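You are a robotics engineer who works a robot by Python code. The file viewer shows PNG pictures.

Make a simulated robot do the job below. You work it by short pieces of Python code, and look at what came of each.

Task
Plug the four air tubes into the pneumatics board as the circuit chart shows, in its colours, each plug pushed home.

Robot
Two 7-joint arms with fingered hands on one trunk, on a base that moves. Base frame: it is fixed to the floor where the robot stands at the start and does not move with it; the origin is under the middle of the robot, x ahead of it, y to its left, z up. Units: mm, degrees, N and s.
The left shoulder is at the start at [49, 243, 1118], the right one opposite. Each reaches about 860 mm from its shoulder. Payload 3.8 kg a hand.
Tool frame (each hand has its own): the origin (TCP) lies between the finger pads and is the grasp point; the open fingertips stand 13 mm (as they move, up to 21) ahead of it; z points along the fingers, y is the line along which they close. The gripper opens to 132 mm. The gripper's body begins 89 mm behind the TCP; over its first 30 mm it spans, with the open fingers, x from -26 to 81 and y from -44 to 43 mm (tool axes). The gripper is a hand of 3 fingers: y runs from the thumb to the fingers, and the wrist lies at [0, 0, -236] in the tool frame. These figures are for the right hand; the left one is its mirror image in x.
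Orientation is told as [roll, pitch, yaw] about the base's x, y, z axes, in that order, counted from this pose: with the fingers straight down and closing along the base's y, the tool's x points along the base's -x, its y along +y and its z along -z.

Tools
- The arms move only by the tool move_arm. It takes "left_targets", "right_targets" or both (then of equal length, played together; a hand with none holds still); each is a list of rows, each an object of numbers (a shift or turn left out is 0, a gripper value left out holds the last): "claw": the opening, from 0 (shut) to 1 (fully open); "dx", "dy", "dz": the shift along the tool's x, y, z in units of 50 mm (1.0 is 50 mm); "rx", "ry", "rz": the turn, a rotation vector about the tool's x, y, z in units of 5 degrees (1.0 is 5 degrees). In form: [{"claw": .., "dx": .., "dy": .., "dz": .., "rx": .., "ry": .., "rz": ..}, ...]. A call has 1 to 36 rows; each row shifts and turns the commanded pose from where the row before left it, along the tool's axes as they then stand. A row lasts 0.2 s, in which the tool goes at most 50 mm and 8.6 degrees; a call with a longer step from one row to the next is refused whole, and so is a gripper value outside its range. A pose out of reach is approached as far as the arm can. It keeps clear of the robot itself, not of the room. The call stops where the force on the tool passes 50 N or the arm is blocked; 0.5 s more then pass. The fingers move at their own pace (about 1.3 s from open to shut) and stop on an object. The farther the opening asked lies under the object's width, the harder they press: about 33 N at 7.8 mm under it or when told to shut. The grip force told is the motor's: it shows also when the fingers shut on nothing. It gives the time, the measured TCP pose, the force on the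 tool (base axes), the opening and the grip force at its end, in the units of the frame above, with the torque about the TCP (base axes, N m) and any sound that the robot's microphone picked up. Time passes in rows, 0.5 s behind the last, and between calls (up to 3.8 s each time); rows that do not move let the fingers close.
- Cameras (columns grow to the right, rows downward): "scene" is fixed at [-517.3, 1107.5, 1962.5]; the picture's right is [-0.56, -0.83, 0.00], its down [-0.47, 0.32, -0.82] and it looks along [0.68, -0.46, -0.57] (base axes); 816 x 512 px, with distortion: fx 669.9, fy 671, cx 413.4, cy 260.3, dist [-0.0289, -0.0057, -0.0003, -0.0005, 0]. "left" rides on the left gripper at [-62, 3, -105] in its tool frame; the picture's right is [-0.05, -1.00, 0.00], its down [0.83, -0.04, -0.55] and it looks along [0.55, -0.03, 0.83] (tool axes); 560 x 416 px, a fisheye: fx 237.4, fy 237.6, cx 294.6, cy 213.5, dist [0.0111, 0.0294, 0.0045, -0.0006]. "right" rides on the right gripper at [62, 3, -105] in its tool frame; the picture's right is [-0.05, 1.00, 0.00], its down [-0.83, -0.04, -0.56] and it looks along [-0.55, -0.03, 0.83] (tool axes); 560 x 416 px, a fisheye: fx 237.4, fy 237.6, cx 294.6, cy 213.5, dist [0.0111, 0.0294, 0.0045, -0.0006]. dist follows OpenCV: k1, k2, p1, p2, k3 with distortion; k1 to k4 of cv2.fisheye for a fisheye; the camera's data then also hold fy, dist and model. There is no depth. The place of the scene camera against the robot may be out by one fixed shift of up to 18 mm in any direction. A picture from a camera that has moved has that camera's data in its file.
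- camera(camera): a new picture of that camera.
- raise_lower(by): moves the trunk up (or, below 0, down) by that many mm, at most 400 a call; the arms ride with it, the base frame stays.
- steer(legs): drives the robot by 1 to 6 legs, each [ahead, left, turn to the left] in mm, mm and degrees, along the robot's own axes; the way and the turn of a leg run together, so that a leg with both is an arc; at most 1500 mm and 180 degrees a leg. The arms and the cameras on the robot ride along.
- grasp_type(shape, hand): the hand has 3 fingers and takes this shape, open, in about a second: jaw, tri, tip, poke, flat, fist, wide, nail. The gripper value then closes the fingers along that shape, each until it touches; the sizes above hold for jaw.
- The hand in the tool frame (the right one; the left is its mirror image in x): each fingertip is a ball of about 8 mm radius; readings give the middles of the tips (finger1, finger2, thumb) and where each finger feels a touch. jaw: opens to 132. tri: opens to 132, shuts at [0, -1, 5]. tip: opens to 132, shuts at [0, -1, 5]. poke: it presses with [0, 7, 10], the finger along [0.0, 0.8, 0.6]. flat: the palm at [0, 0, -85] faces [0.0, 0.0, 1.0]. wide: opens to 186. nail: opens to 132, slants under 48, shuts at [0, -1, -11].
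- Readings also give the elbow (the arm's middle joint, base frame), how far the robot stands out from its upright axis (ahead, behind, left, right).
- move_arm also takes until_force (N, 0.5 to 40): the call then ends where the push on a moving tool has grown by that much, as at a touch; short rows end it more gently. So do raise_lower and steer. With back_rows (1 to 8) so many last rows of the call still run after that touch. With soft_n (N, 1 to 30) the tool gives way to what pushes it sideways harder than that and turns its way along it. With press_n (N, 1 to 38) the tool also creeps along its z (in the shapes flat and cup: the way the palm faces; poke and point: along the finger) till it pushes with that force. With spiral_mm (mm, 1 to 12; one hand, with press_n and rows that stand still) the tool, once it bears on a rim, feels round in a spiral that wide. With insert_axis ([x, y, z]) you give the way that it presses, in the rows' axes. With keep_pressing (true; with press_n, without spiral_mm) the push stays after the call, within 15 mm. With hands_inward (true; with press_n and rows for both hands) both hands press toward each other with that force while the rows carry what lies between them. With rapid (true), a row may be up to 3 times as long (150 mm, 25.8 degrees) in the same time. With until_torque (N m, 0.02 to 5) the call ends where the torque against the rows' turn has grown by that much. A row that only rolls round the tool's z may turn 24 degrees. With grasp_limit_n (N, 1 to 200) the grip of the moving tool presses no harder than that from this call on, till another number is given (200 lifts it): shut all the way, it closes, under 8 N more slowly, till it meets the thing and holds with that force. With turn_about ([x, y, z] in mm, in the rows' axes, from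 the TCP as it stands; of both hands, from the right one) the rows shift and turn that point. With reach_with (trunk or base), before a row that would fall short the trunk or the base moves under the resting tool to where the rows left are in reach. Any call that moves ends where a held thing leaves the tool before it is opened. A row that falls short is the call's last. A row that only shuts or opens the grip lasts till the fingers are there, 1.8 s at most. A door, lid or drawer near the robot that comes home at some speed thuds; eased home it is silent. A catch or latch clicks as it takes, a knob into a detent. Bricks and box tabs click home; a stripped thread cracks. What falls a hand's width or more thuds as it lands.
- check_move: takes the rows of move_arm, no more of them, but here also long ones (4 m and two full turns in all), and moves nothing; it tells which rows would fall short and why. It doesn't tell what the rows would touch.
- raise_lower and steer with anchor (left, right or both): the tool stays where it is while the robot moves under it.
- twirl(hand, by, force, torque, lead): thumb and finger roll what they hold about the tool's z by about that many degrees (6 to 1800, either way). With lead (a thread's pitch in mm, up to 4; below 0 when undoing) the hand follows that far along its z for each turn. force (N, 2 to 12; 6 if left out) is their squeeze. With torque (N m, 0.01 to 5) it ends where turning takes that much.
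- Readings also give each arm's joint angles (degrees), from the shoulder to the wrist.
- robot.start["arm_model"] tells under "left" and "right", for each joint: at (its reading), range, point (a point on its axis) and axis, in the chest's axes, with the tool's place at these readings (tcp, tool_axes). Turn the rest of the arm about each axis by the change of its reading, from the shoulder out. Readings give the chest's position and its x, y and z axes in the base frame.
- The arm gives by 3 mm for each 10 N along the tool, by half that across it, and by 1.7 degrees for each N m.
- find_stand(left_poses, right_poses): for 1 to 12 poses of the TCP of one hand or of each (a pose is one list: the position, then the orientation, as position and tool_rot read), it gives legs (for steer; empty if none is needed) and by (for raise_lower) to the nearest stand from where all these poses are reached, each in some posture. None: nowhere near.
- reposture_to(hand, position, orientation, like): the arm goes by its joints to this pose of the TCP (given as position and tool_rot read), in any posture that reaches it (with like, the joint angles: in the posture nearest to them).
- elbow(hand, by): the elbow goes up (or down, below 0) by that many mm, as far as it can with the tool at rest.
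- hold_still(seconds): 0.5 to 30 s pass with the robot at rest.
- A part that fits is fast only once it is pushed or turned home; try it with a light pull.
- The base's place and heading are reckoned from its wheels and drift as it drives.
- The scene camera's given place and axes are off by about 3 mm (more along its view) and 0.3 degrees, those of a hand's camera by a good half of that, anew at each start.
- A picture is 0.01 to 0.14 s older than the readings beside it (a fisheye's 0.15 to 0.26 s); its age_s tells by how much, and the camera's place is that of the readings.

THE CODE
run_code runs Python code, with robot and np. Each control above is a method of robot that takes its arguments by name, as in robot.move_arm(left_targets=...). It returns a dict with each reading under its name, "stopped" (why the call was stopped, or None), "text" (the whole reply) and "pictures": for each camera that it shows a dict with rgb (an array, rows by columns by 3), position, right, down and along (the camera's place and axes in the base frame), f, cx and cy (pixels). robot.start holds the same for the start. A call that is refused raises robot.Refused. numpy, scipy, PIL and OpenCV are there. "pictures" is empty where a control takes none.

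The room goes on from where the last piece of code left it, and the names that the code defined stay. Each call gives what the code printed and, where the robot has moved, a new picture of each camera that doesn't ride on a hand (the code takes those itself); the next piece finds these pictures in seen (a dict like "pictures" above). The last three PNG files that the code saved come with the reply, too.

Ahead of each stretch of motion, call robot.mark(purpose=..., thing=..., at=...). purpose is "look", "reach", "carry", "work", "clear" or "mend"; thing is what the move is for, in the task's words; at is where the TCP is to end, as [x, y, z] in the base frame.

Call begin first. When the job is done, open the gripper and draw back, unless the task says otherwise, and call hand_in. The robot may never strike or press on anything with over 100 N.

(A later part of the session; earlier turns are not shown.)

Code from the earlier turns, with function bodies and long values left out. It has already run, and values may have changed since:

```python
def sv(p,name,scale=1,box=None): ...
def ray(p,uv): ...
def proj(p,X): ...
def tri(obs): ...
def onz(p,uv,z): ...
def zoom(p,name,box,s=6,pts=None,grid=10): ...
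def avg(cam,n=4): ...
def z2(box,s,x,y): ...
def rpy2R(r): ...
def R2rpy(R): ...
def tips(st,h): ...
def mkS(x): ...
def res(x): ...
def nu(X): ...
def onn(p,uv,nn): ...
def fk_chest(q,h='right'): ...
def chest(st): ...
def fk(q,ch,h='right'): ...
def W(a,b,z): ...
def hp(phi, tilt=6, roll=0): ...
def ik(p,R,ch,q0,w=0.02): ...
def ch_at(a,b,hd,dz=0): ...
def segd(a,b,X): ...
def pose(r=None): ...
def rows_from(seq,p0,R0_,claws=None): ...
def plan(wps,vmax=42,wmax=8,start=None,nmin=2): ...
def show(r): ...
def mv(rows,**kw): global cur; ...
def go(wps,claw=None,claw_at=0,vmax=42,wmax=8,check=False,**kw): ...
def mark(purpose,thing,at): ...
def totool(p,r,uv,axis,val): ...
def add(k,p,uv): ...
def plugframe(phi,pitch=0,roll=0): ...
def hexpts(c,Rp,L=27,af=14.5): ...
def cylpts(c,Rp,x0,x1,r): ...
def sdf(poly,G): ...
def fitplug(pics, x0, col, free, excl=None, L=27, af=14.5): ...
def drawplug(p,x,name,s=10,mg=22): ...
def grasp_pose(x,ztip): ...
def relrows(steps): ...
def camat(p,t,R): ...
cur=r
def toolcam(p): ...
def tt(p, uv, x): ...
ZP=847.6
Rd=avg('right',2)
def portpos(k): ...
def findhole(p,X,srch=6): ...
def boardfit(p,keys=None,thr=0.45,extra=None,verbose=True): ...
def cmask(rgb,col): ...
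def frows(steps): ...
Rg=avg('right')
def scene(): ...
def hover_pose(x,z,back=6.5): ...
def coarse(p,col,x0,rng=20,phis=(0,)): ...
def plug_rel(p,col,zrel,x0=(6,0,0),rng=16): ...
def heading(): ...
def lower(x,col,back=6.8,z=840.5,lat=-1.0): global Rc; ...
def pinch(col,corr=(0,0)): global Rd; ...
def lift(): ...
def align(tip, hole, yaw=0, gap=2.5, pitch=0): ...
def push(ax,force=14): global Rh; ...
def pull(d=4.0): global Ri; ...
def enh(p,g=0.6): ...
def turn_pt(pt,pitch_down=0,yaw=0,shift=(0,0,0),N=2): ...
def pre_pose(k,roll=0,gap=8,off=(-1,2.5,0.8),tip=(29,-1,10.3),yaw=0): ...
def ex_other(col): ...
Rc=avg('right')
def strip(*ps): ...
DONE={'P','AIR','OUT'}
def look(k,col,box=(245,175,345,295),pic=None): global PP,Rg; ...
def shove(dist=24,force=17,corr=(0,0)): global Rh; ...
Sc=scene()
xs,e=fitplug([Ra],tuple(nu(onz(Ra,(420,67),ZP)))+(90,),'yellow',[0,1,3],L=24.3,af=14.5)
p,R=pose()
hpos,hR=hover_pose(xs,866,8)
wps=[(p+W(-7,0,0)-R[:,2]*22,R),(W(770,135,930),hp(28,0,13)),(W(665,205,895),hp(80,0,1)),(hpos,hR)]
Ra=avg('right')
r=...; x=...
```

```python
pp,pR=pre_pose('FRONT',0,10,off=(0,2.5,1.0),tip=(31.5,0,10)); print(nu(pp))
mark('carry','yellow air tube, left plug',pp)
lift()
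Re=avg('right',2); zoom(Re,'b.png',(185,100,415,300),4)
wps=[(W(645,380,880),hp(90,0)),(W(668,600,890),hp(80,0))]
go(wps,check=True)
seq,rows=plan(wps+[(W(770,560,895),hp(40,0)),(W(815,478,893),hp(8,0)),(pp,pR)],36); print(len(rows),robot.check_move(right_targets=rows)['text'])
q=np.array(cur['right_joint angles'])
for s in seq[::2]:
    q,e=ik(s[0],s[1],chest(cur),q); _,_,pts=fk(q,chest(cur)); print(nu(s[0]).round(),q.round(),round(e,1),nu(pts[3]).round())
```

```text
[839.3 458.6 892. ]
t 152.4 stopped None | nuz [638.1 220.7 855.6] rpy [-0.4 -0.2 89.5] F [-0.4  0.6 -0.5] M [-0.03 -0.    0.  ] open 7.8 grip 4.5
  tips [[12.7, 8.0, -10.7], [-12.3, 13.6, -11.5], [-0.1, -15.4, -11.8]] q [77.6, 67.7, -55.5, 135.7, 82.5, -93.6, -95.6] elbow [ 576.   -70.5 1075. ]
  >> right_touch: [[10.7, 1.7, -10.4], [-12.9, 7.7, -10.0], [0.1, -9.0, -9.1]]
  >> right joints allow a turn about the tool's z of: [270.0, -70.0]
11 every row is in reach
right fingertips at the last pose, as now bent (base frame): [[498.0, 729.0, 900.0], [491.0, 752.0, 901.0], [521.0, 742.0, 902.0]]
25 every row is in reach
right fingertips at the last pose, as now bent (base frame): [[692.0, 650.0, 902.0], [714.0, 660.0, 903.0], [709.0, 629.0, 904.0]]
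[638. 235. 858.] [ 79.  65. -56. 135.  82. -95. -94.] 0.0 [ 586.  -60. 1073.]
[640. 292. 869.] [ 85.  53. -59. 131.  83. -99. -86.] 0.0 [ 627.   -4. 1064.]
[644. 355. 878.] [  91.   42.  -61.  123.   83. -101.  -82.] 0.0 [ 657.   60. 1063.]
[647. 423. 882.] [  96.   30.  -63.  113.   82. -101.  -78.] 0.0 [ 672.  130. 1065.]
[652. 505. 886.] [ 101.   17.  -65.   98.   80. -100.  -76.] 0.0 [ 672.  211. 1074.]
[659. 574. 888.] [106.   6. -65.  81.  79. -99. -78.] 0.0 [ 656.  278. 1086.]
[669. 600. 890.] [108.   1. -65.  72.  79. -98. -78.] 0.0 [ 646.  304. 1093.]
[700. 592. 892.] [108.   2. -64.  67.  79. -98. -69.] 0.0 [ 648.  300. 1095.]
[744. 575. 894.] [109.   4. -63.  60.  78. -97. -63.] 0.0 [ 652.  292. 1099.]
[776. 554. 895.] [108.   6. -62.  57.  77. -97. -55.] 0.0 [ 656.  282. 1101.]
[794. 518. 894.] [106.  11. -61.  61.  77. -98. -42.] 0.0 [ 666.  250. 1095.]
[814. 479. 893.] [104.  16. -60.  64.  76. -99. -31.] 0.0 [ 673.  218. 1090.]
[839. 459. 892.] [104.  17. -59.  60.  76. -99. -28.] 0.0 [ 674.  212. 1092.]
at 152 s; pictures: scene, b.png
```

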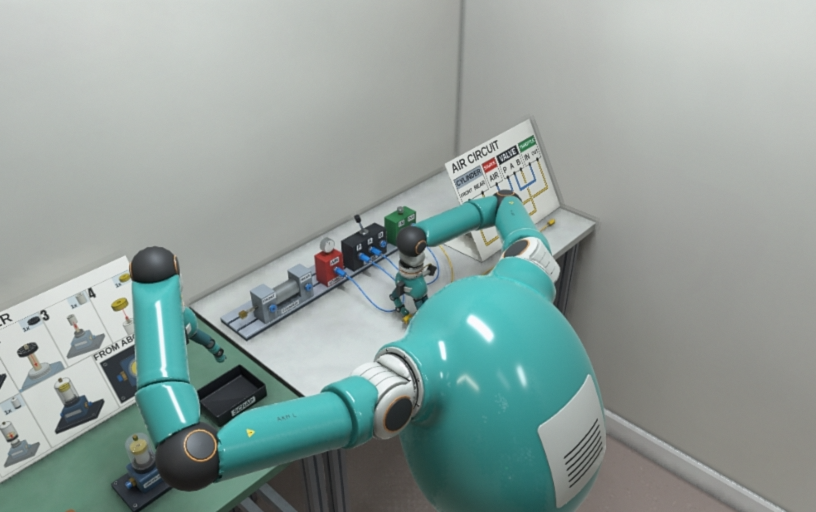

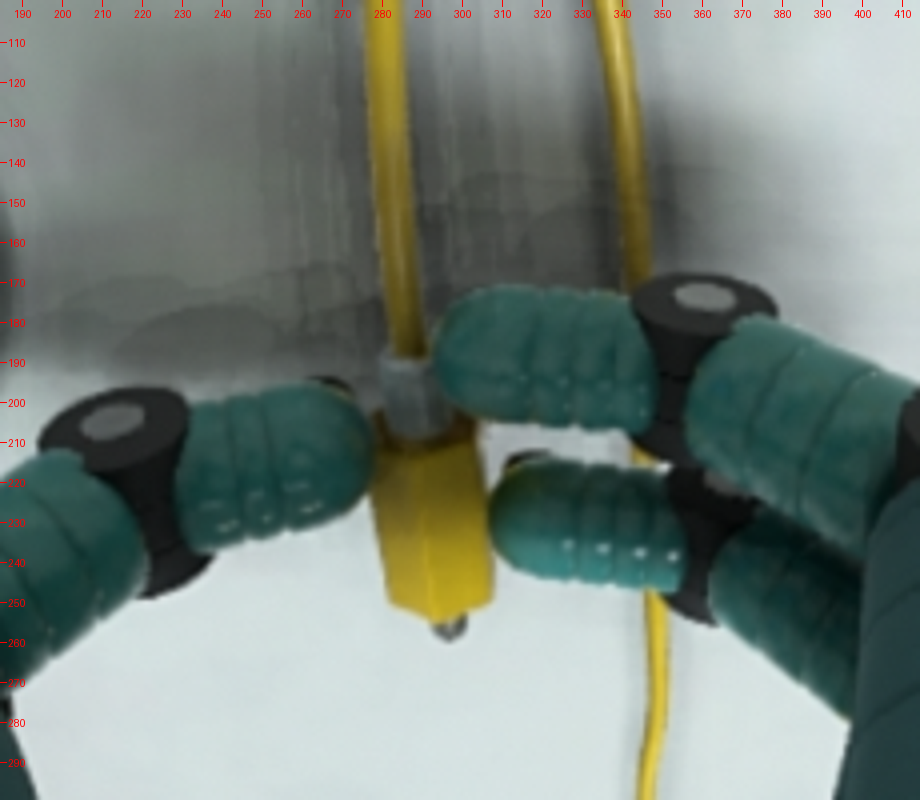

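```python
go([(W(645,380,882),hp(90,0)),(W(665,595,900),hp(78,0))],None,vmax=36,grasp_limit_n=20)
Sc=scene(); zoom(Sc,'a.png',(400,215,540,335),9)
Lb=avg('left'); sv(Lb,'b.png',2)
```

```text
t 155.3 stopped None | nuz [664.7 596.3 900.3] rpy [ 0.2  0.1 77.8] F [-0.7  0.5  0.1] M [-0.02 -0.03 -0.01] open 5.6 grip 19.4
  tips [[12.1, 6.6, -11.2], [-11.6, 12.7, -9.9], [0.1, -14.5, -11.8]] q [110.1, 2.8, -65.7, 73.9, 82.1, -97.2, -75.2] elbow [ 649.9  300.2 1102.9]
  >> right_touch: [[11.7, 1.0, -9.8], [-11.8, 7.7, -9.6], [-1.0, -8.9, -10.3]]
  >> right joints allow a turn about the tool's z of: [250.0, -90.0]
at 155 s; pictures: scene, a.png, b.png
```

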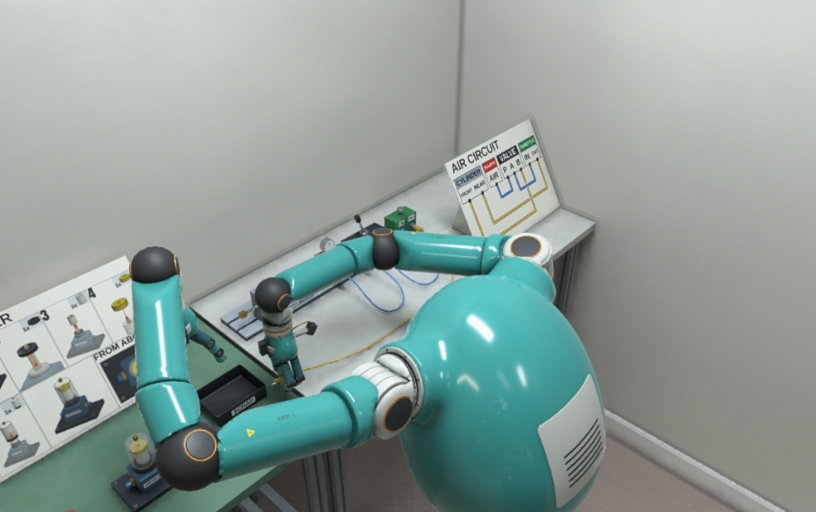

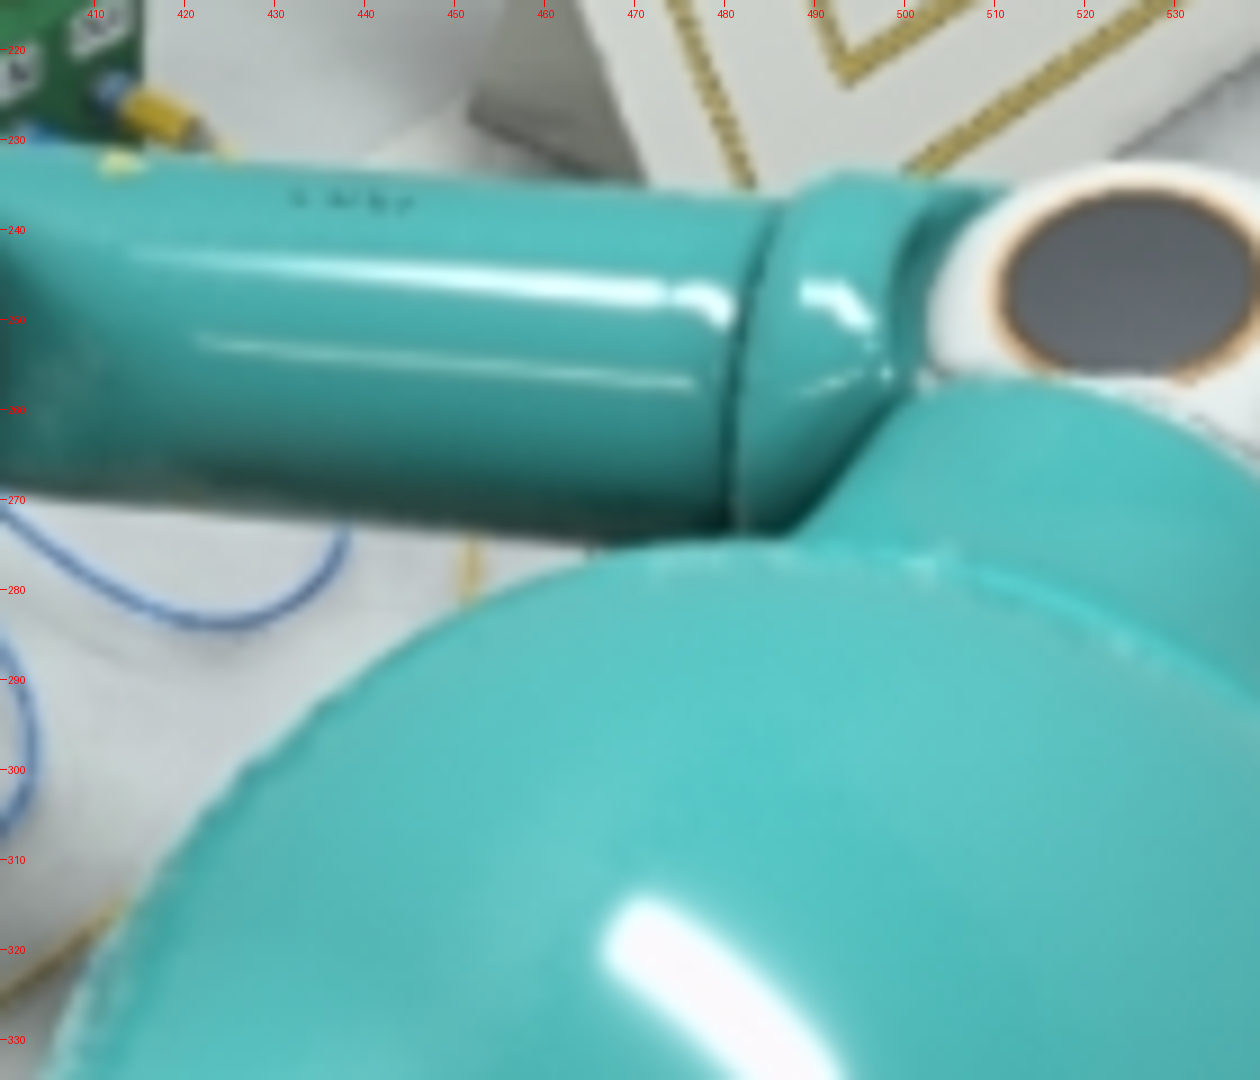

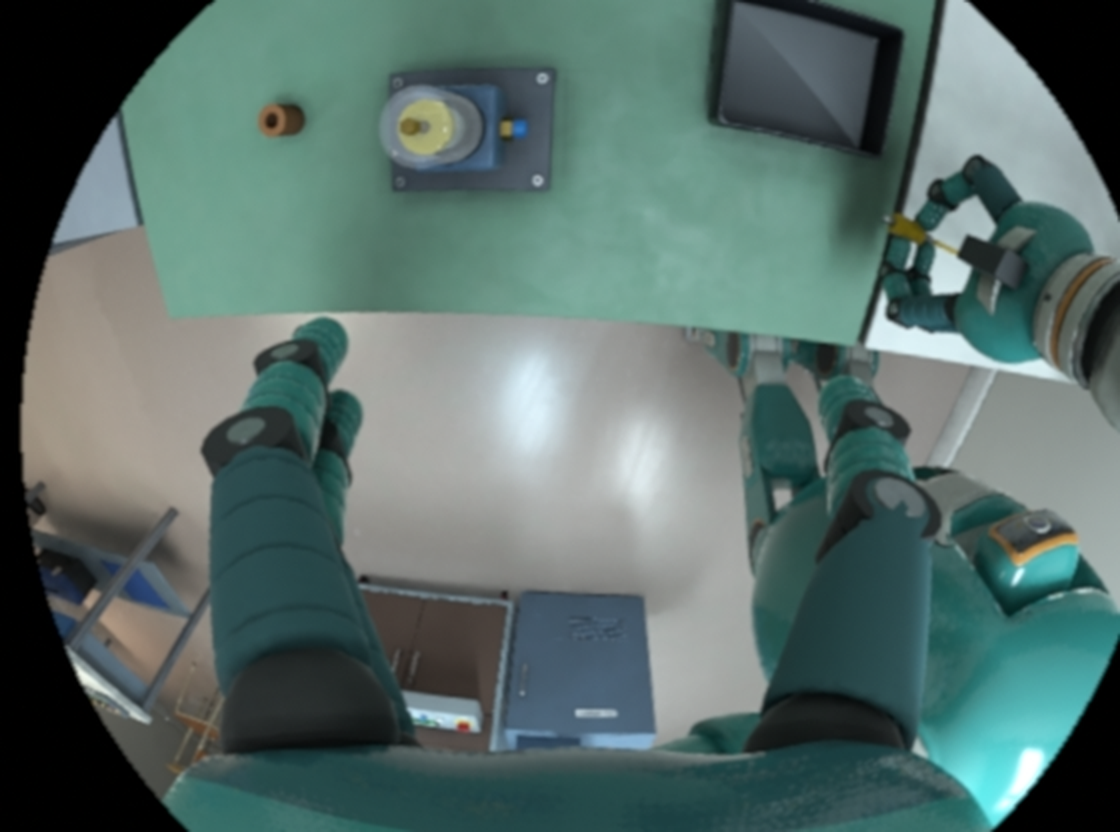

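```python
go([(W(755,560,900),hp(45,0)),(W(812,478,894),hp(9,0)),(pp,pR)],None,vmax=34,grasp_limit_n=20)
rel=look('FRONT','yellow'); sv(Rg,'r.png',2); strip(Rd,Rg)
```

```text
t 158.0 stopped None | nuz [838.9 457.5 890.5] rpy [-0.3  0.1 -0.9] F [0.1 0.6 0.4] M [0.02 0.   0.01] open 5.6 grip 19.7
  tips [[12.1, 6.6, -11.2], [-11.6, 12.7, -9.9], [0.1, -14.5, -11.8]] q [105.1, 18.8, -63.0, 60.7, 79.2, -96.5, -26.7] elbow [ 679.7  206.6 1100.4]
  >> right_touch: [[10.8, -0.1, -10.3], [-12.1, 7.3, -9.9], [0.3, -9.0, -10.1]]
  >> right joints allow a turn about the tool's z of: [200.0, -140.0]
holes {'FRONT': [297.1, 271.7], 'REAR': [131.5, 267.9]} 
 shift [-0.52  1.59  0.55  0.12  0.03 -0.1 ] res px [-0.  -0.2  0.   0.2]
FRONT rel [41.3  0.3 11.1]
at 158 s; pictures: scene, a.png, r.png, c.png
```

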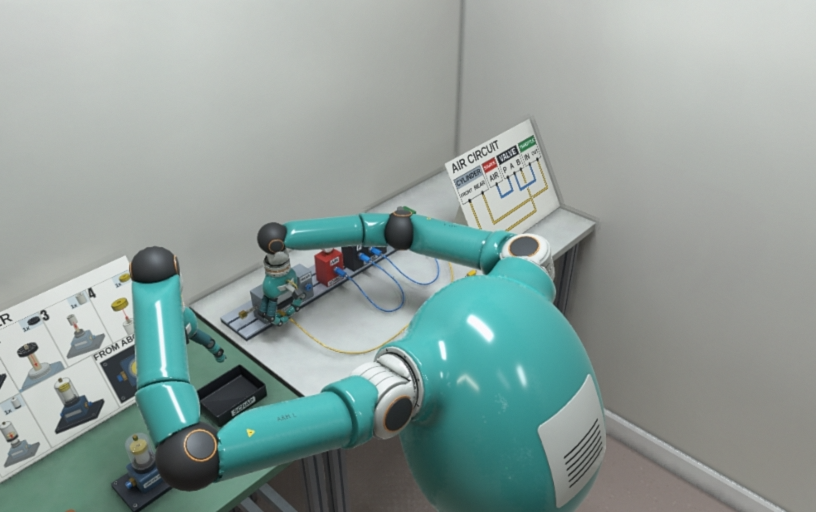

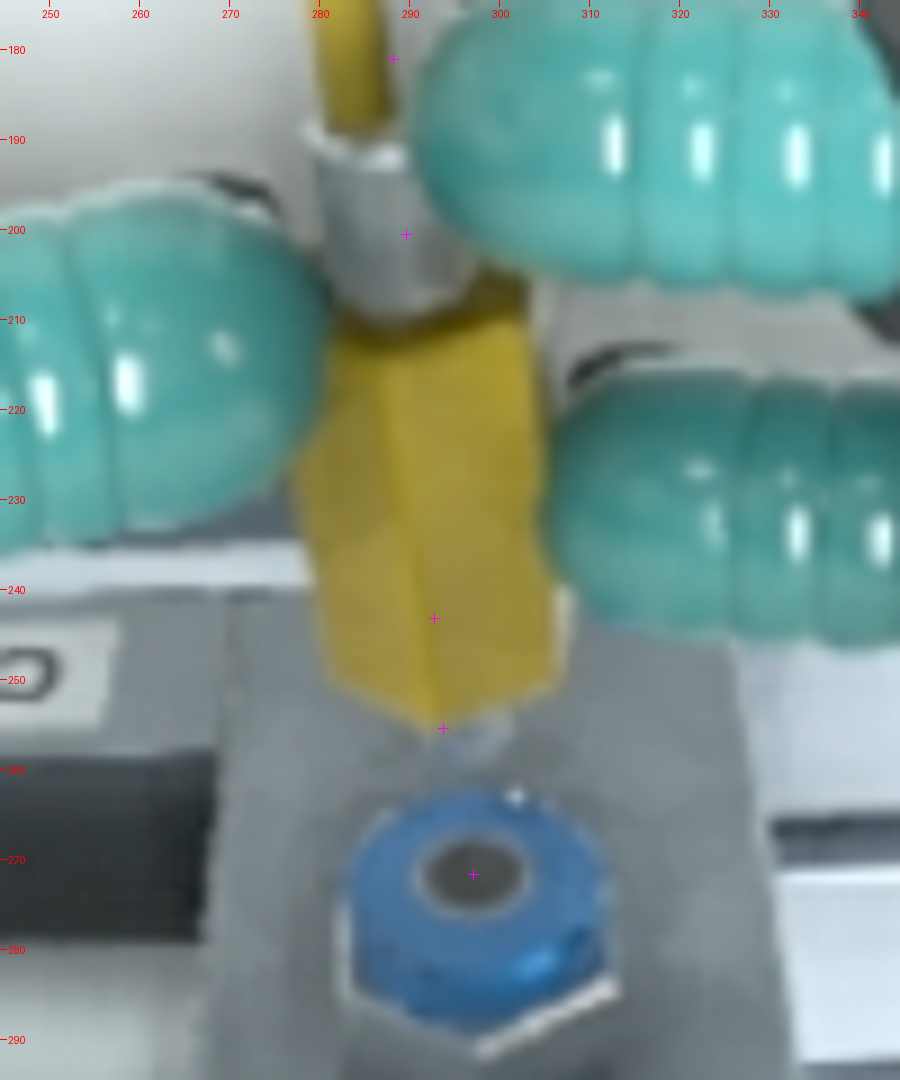

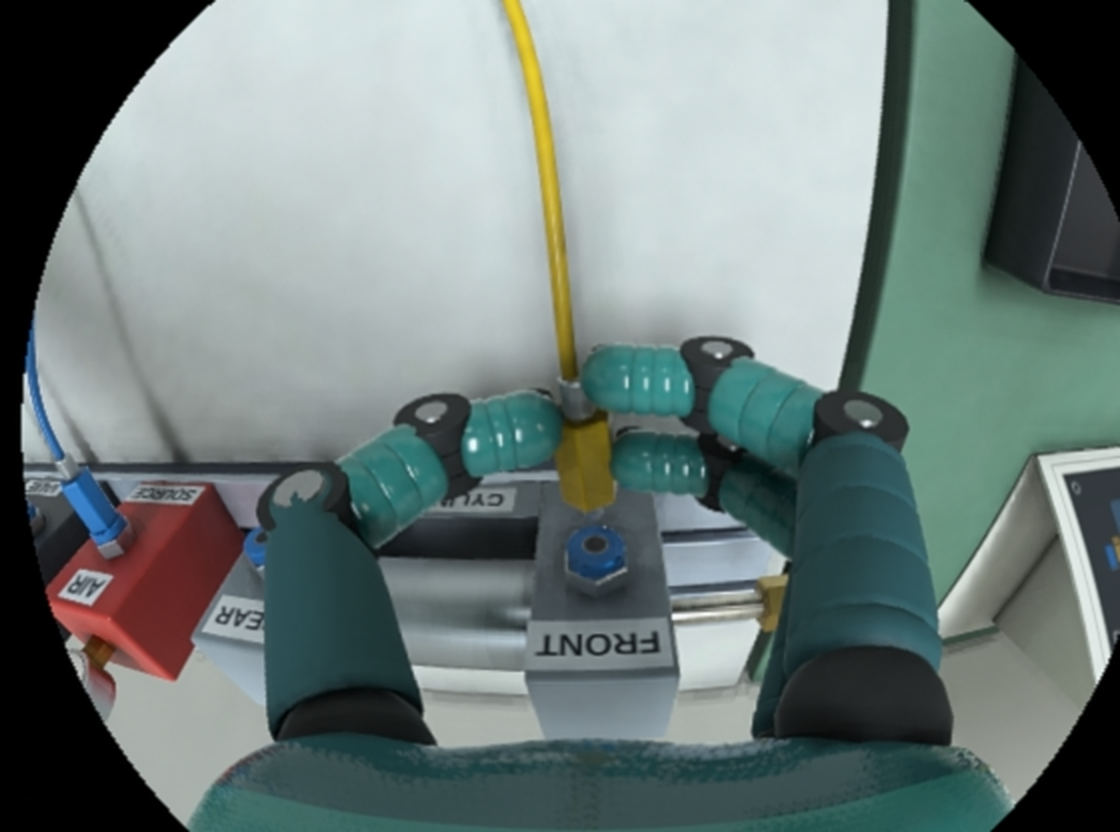

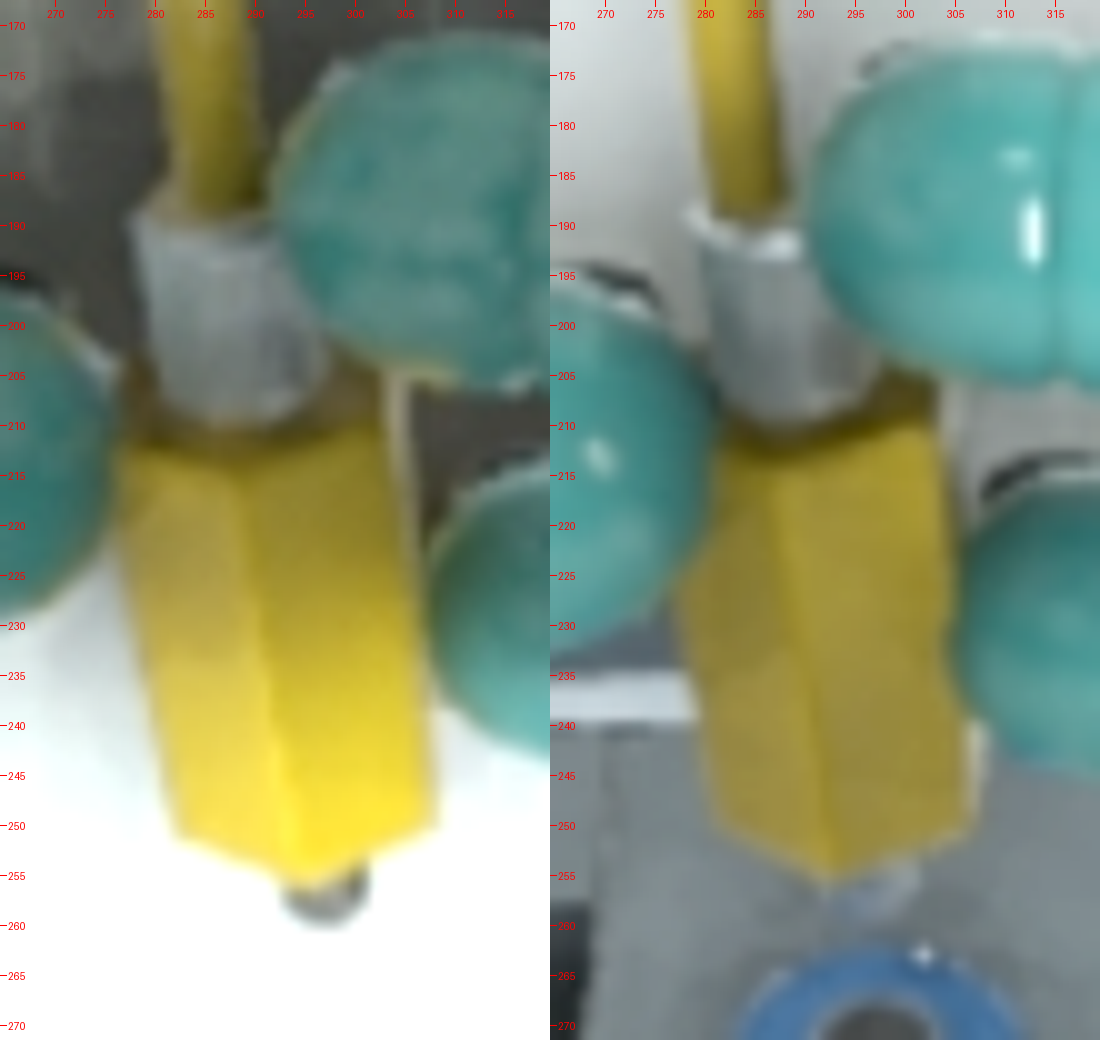

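```python
mark('work','yellow air tube, plug into FRONT',W(860,459,892))
ax=align((31.5,0.5,9.9),rel,-3.8,gap=3,pitch=0)
rel=look('FRONT','yellow')
# range from the collar's own size as a cross-check
zoom(enh(Rg,0.75),'b.png',(100,230,160,300),10,grid=5)
```

```text
t 158.9 stopped None | nuz [845.  459.1 891. ] rpy [-0.3  0.  -4.6] F [ 0.3  0.9 -1.2] M [-0.02 -0.03  0.01] open 5.6 grip 20.1
  tips [[12.1, 6.6, -11.2], [-11.6, 12.7, -9.9], [0.1, -14.5, -11.8]] q [105.8, 17.4, -62.8, 57.4, 78.9, -96.4, -24.9] elbow [ 676.2  217.8 1100.8]
  >> right_touch: [[11.2, 1.5, -9.8], [-12.1, 6.9, -10.2], [0.3, -8.8, -9.9]]
  >> right joints allow a turn about the tool's z of: [200.0, -140.0]
holes {'FRONT': [298.5, 261.4]} 
 shift [-0.66  2.02 -0.9   0.01  0.02  0.01] res px [-0.  0.]
FRONT rel [35.   1.3  9.1]
at 159 s; pictures: scene, a.png, b.png
```

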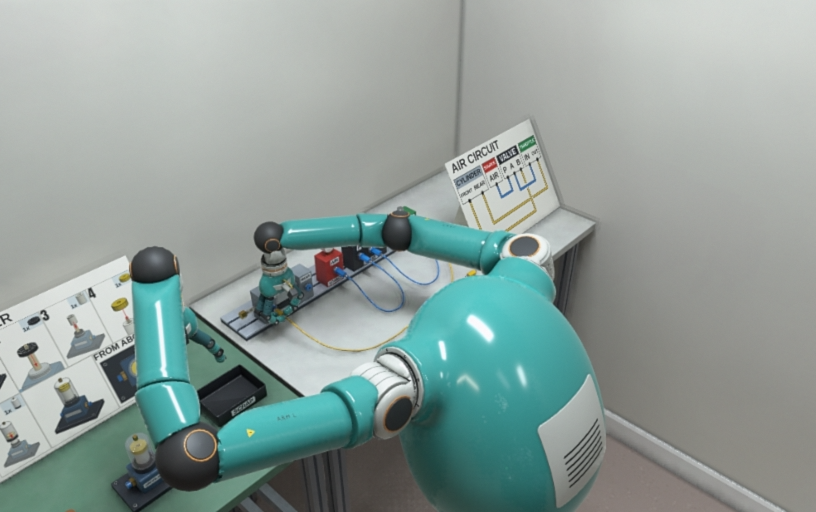

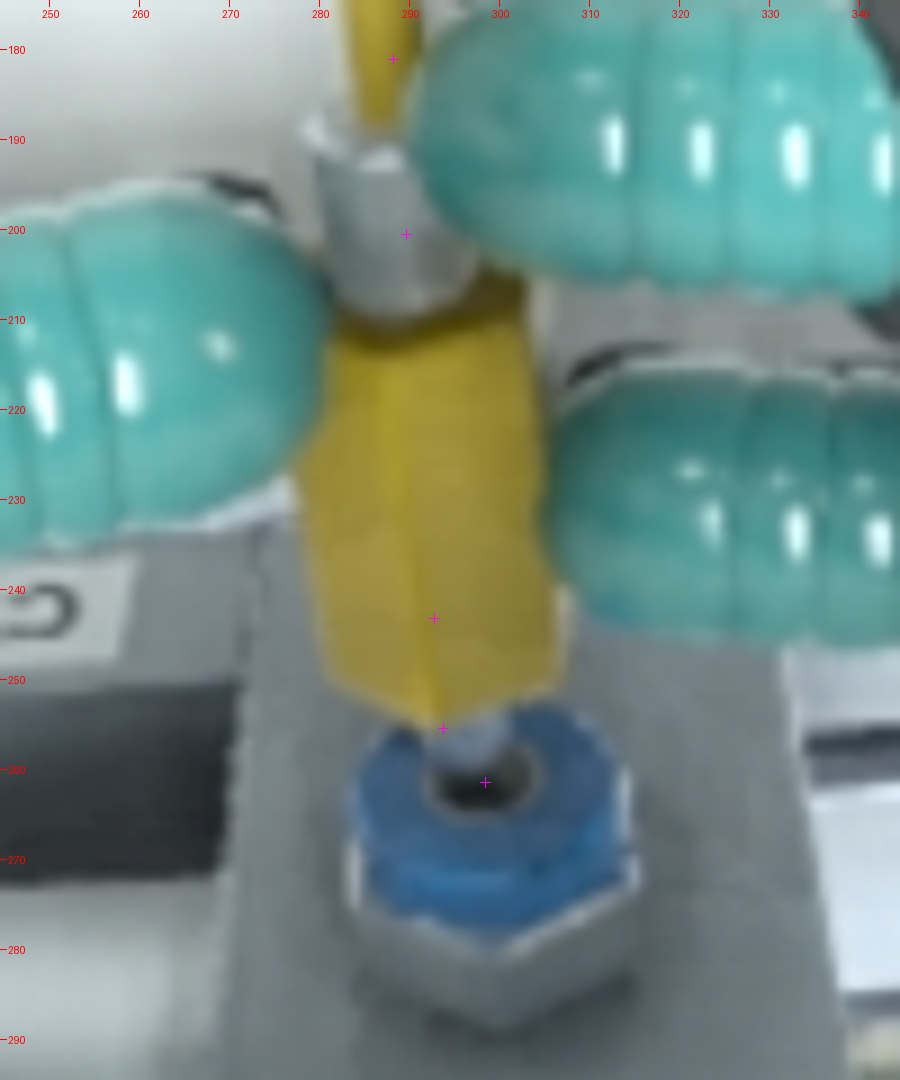

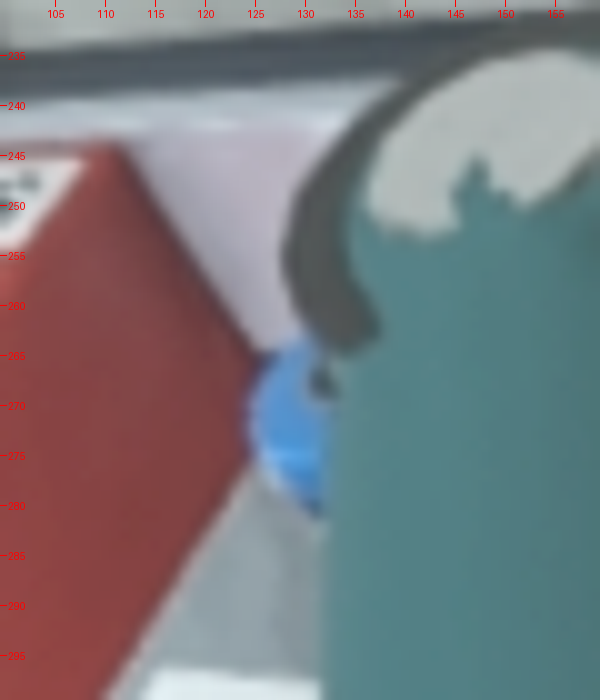

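```python
r=shove(26,17,(0.5,0.0))
if 'snap' in r['text']: pull(4.0)
Lb=avg('left'); zoom(Lb,'a.png',(420,50,560,230),6)
```

```text
t 162.9 stopped stopped in row 18 (right hand): the force on the tool changed by as much as was asked; the commanded pose now lies on the row's line, as far along as the tool got | nuz [858.6 459.7 894.4] rpy [-0.  -0.3 -4.2] F [-4.2 -0.6  3.6] M [ 0.04 -0.06  0.  ] open 5.0 grip 20.0
  tips [[12.6, 5.5, -11.0], [-11.5, 10.8, -12.7], [0.1, -14.5, -11.8]] q [106.9, 15.7, -62.4, 51.7, 78.4, -95.6, -28.7] elbow [ 671.6  227.5 1106.1]
  >> right_touch: [[10.5, 1.3, -8.3], [-14.1, 4.6, -6.9], [0.9, -9.1, -8.1]]
  >> right joints allow a turn about the tool's z of: [200.0, -140.0]
  >> heard: snap
  >> stopped in row 18 (right hand): the force on the tool changed by as much as was asked; the commanded pose now lies on the row's line, as far along as the tool got
t 164.3 stopped None | nuz [859.1 458.8 894.2] rpy [ 0.1 -0.4 -4.3] F [4.4 1.8 3.2] M [0.   0.   0.08] open 5.0 grip 19.8
  tips [[12.6, 5.5, -11.0], [-11.5, 10.8, -12.7], [0.1, -14.5, -11.8]] q [106.6, 16.2, -62.4, 53.0, 78.3, -95.7, -28.1] elbow [ 671.8  221.4 1104.8]
  >> right_mean force: [3.72, 2.72, 2.19]
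  >> right_touch: [[11.5, 1.3, -7.7], [-13.7, 6.5, -7.1], [0.4, -9.3, -7.7]]
  >> right joints allow a turn about the tool's z of: [200.0, -140.0]
at 164 s; pictures: scene, b.png, c.png, a.png
```

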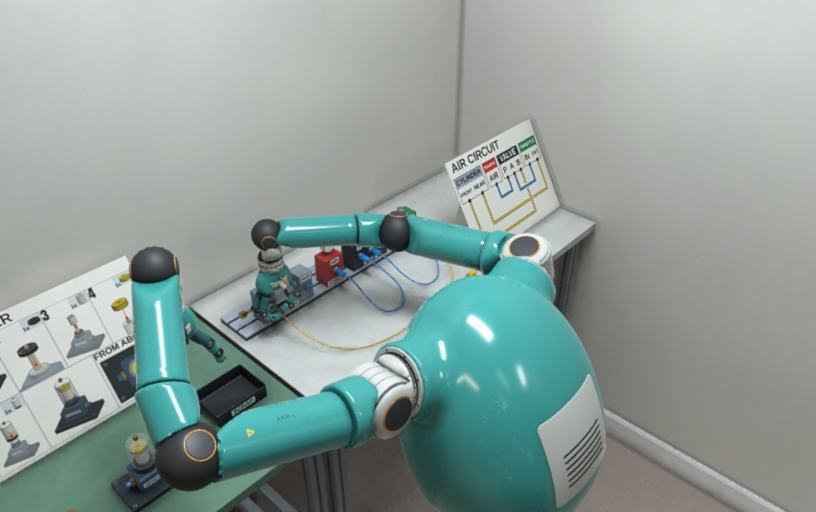

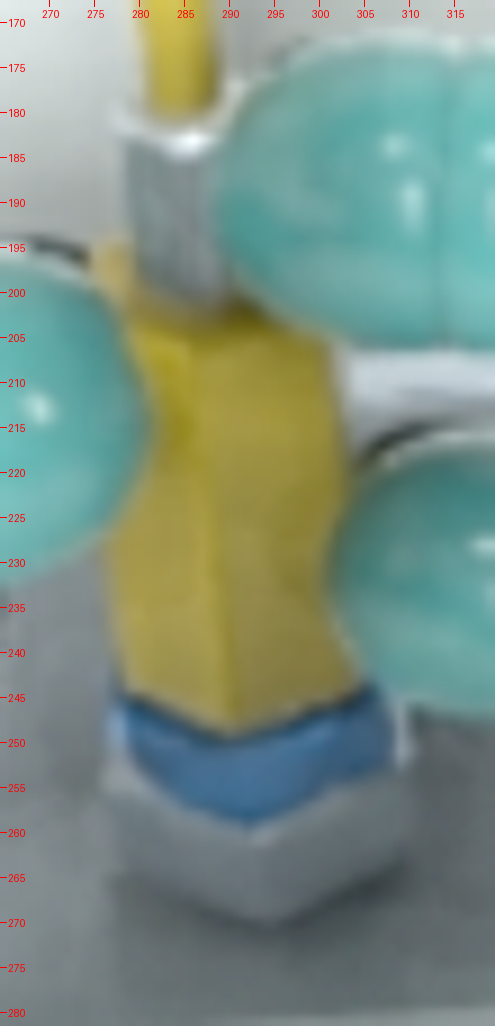

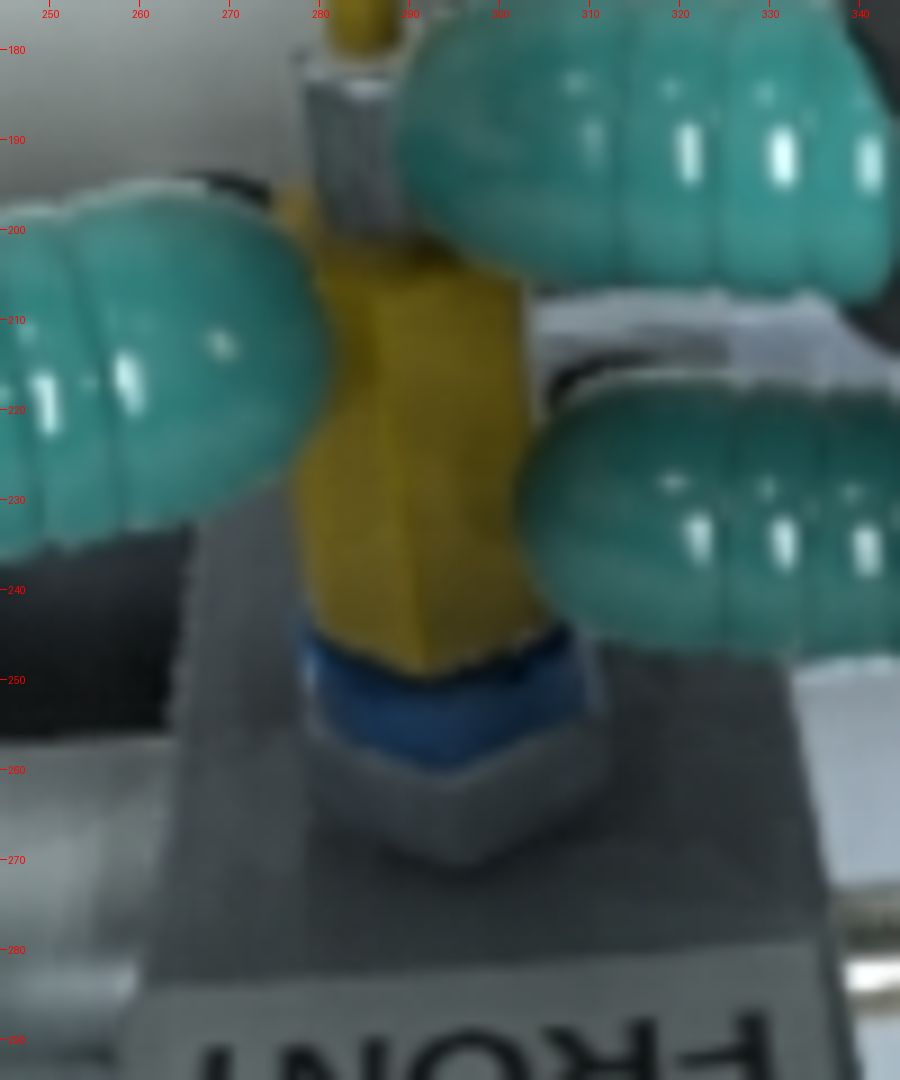

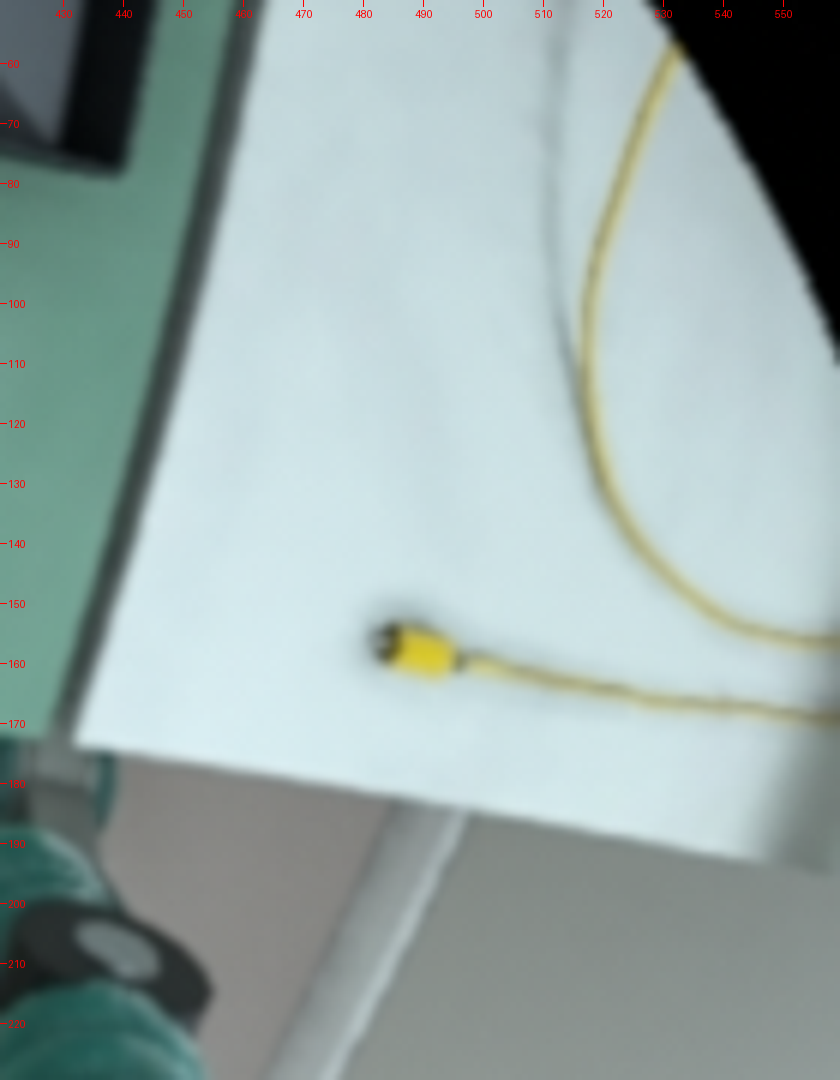

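```python
DONE.add('FRONT')
xs,e=fitplug([Lb],tuple(nu(onz(Lb,(488.5,157.5),ZP)))+(90,),'yellow',[0,1,3],L=24.3,af=14.5); print(xs.round(1),e, nu(onz(Lb,(496,159.5),ZP)),nu(onz(Lb,(520,164.5),843)))
xs[3]=92
mark('clear','yellow air tube',W(845,459,920))
r=mv([dict(claw=0.2)],grasp_limit_n=200)
p,R=pose()
hpos,hR=hover_pose(xs,866,7.5)
wps=[(p+W(-7,0,0)-R[:,2]*22,R),(W(760,452,925),hp(30,0)),(W(630,444,893),hp(84,0)),(hpos,hR)]
go(wps,check=True)
mark('reach','yellow air tube, left plug',hpos-W(0,0,29))
go(wps,None,vmax=42)
Ra=avg('right'); sv(Ra,'r.png',2)
x=plug_rel(Ra,'yellow',ZP-pose()[0][2]); drawplug(toolcam(Ra),x,'a.png',8)
```

```text
[599.6 435.4 847.6  82.    0.    0.   24.3  14.5] 0.15915671062470527 [600.4 420.9 847.6] [600.5 332.9 843. ]
t 165.9 stopped None | nuz [859.1 458.7 894.2] rpy [ 0.1 -0.4 -4.3] F [ 0.3 -1.1 -0.8] M [-0.02  0.01 -0.03] open 25.5 grip 0.0
  tips [[11.7, 21.1, -11.2], [-10.8, 21.1, -10.4], [-0.3, -22.5, -11.8]] q [106.7, 16.1, -62.3, 52.8, 78.2, -95.7, -28.2] elbow [ 674.4  225.6 1105.1]
  >> right_mean force: [-0.42, 0.37, 0.06]
  >> right joints allow a turn about the tool's z of: [200.0, -140.0]
14 every row is in reach
right fingertips at the last pose, as now bent (base frame): [[459.0, 542.0, 878.0], [453.0, 565.0, 878.0], [499.0, 565.0, 879.0]]
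t 169.1 stopped None | nuz [596.7 430.4 866.6] rpy [ 0.2 -0.1 91.8] F [ 0.6  1.2 -0.3] M [ 0.01  0.01 -0.02] open 25.5 grip 0.0
  tips [[11.7, 21.1, -11.2], [-10.8, 21.1, -10.4], [-0.3, -22.5, -11.8]] q [98.3, 28.9, -69.4, 120.2, 82.7, -96.3, -71.1] elbow [ 675.4  141.7 1072.9]
  >> right joints allow a turn about the tool's z of: [240.0, -100.0]
plug rel [  2.6   3.6 -19.   -1.9] 0.239
at 169 s; pictures: scene, r.png, a.png
```

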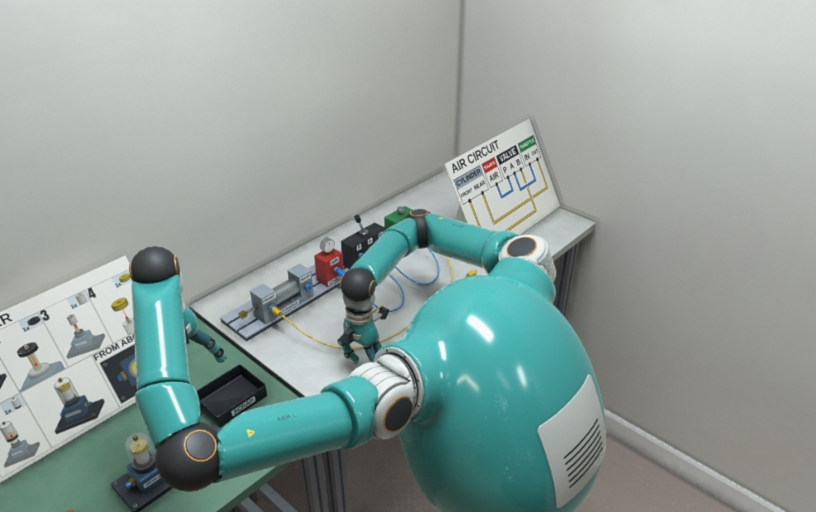

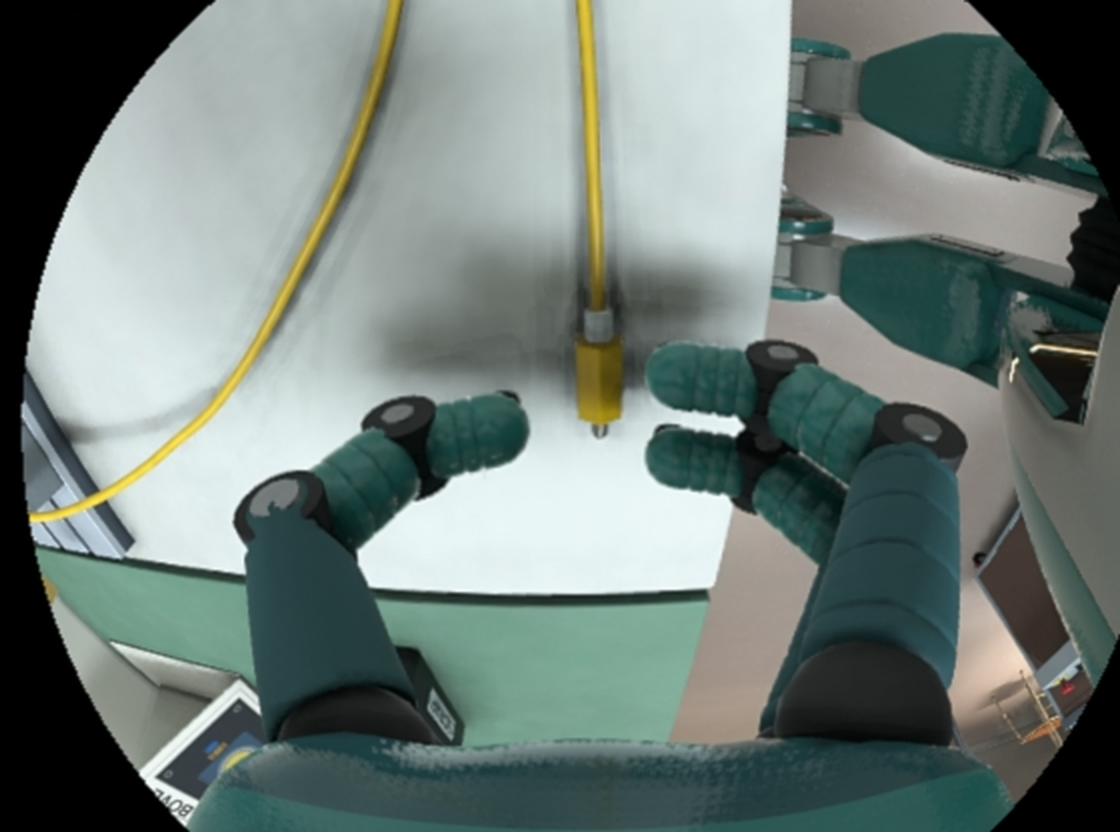

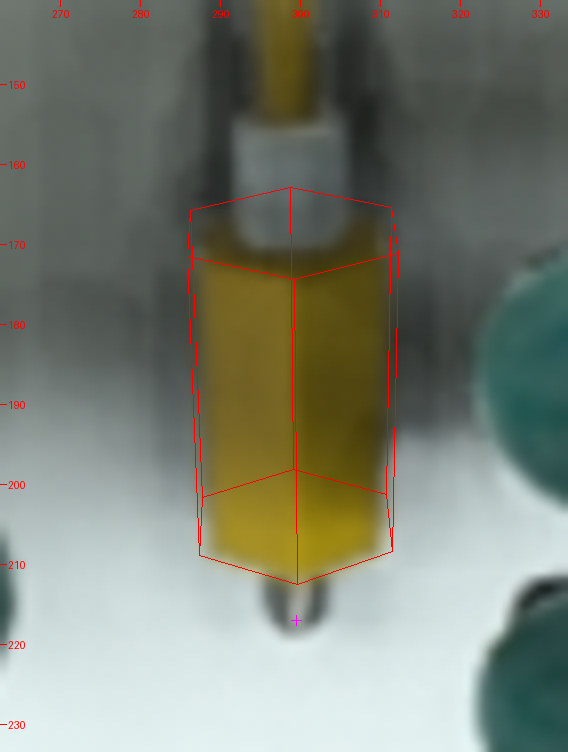

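```python
x=lower(x,'yellow',back=6.8); Rc_=Rc
if abs(x[0]-6)<4 and abs(x[1]+1)<4:
    r=pinch('yellow',((x[0]-6.0)*0.7,(x[1]+1)*0.7)); x=plug_rel(Rd,'yellow',10,(8,-1,0),6)
```

```text
t 170.1 stopped None | nuz [592.  424.6 840.9] rpy [ 0.2 -0.1 89.8] F [-0.4  0.2  0.4] M [ 0.03 -0.02  0.02] open 25.5 grip 0.1
  tips [[11.7, 21.1, -11.2], [-10.8, 21.1, -10.4], [-0.3, -22.5, -11.8]] q [95.6, 29.1, -72.0, 121.1, 79.1, -94.8, -69.1] elbow [ 672.3  132.9 1053.2]
  >> right joints allow a turn about the tool's z of: [240.0, -100.0]
plug rel [13.6 -5.8  6.7 -2.1] 0.232
at 170 s; pictures: scene, a.png
```

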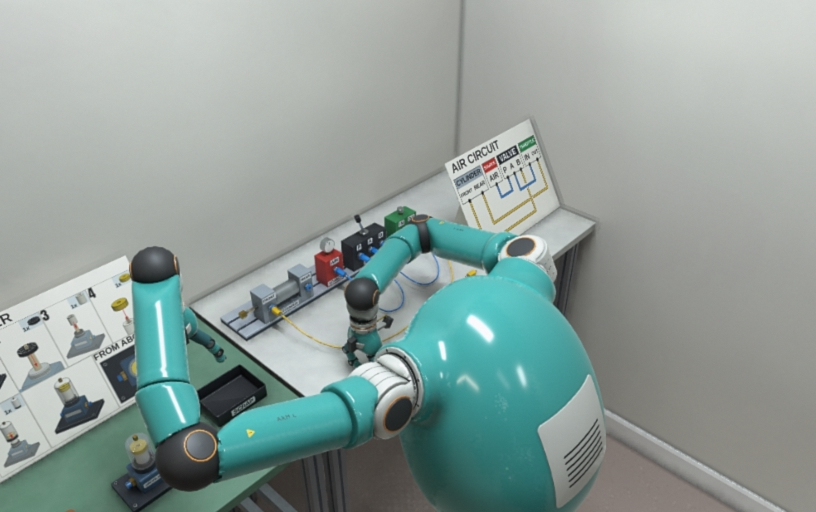

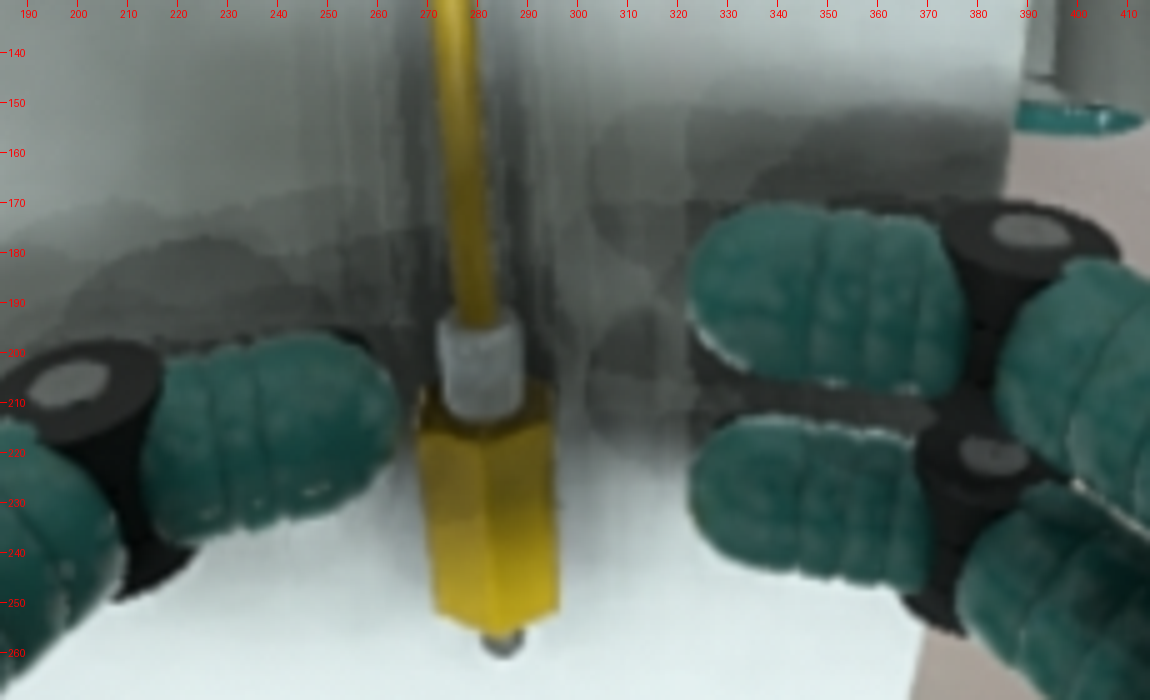

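```python
r=mv(frows([(3.2,-2.3,0),(2.6,-2.0,-0.5)]))
Rc=avg('right'); zoom(Rc,'b.png',(185,130,415,270),5); x=plug_rel(Rc,'yellow',ZP-pose()[0][2],(8,-1,0),8)
if abs(x[0]-7)<4 and abs(x[1]+1)<3.5:
    r=pinch('yellow',((x[0]-7.0)*0.7,(x[1]+1)*0.7)); x=plug_rel(Rd,'yellow',10,(8,-1,0),6)
```

```text
t 171.0 stopped None | nuz [595.4 430.6 840. ] rpy [ 0.2  0.  89.8] F [ 0.3 -0.6 -0.1] M [-0.02  0.04  0.01] open 25.5 grip 0.0
  tips [[11.7, 21.1, -11.2], [-10.8, 21.1, -10.4], [-0.3, -22.5, -11.8]] q [95.9, 28.3, -72.1, 119.5, 79.1, -94.7, -69.8] elbow [ 674.1  141.2 1055.8]
  >> right joints allow a turn about the tool's z of: [240.0, -100.0]
plug rel [ 9.5 -2.6  7.6 -1.4] 0.195
t 173.6 stopped None | nuz [597.7 432.7 836. ] rpy [ 0.2  0.  89.8] F [0.6 0.7 2.3] M [0.01 0.01 0.01] open 11.1 grip 5.0
  tips [[11.9, 9.0, -12.0], [-11.9, 13.7, -11.7], [-0.6, -16.6, -12.6]] q [95.6, 28.0, -72.5, 118.9, 78.5, -94.3, -70.1] elbow [ 670.1  140.8 1052.5]
  >> right_mean force: [-0.23, 0.01, 1.93]
  >> right_touch: [[10.2, 3.7, -10.1], [-11.9, 7.8, -10.4], [0.4, -10.4, -9.2]]
  >> right joints allow a turn about the tool's z of: [250.0, -100.0]
plug rel [ 9.1 -0.5 10.   1.9] 0.202
at 174 s; pictures: scene, b.png, a.png
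```

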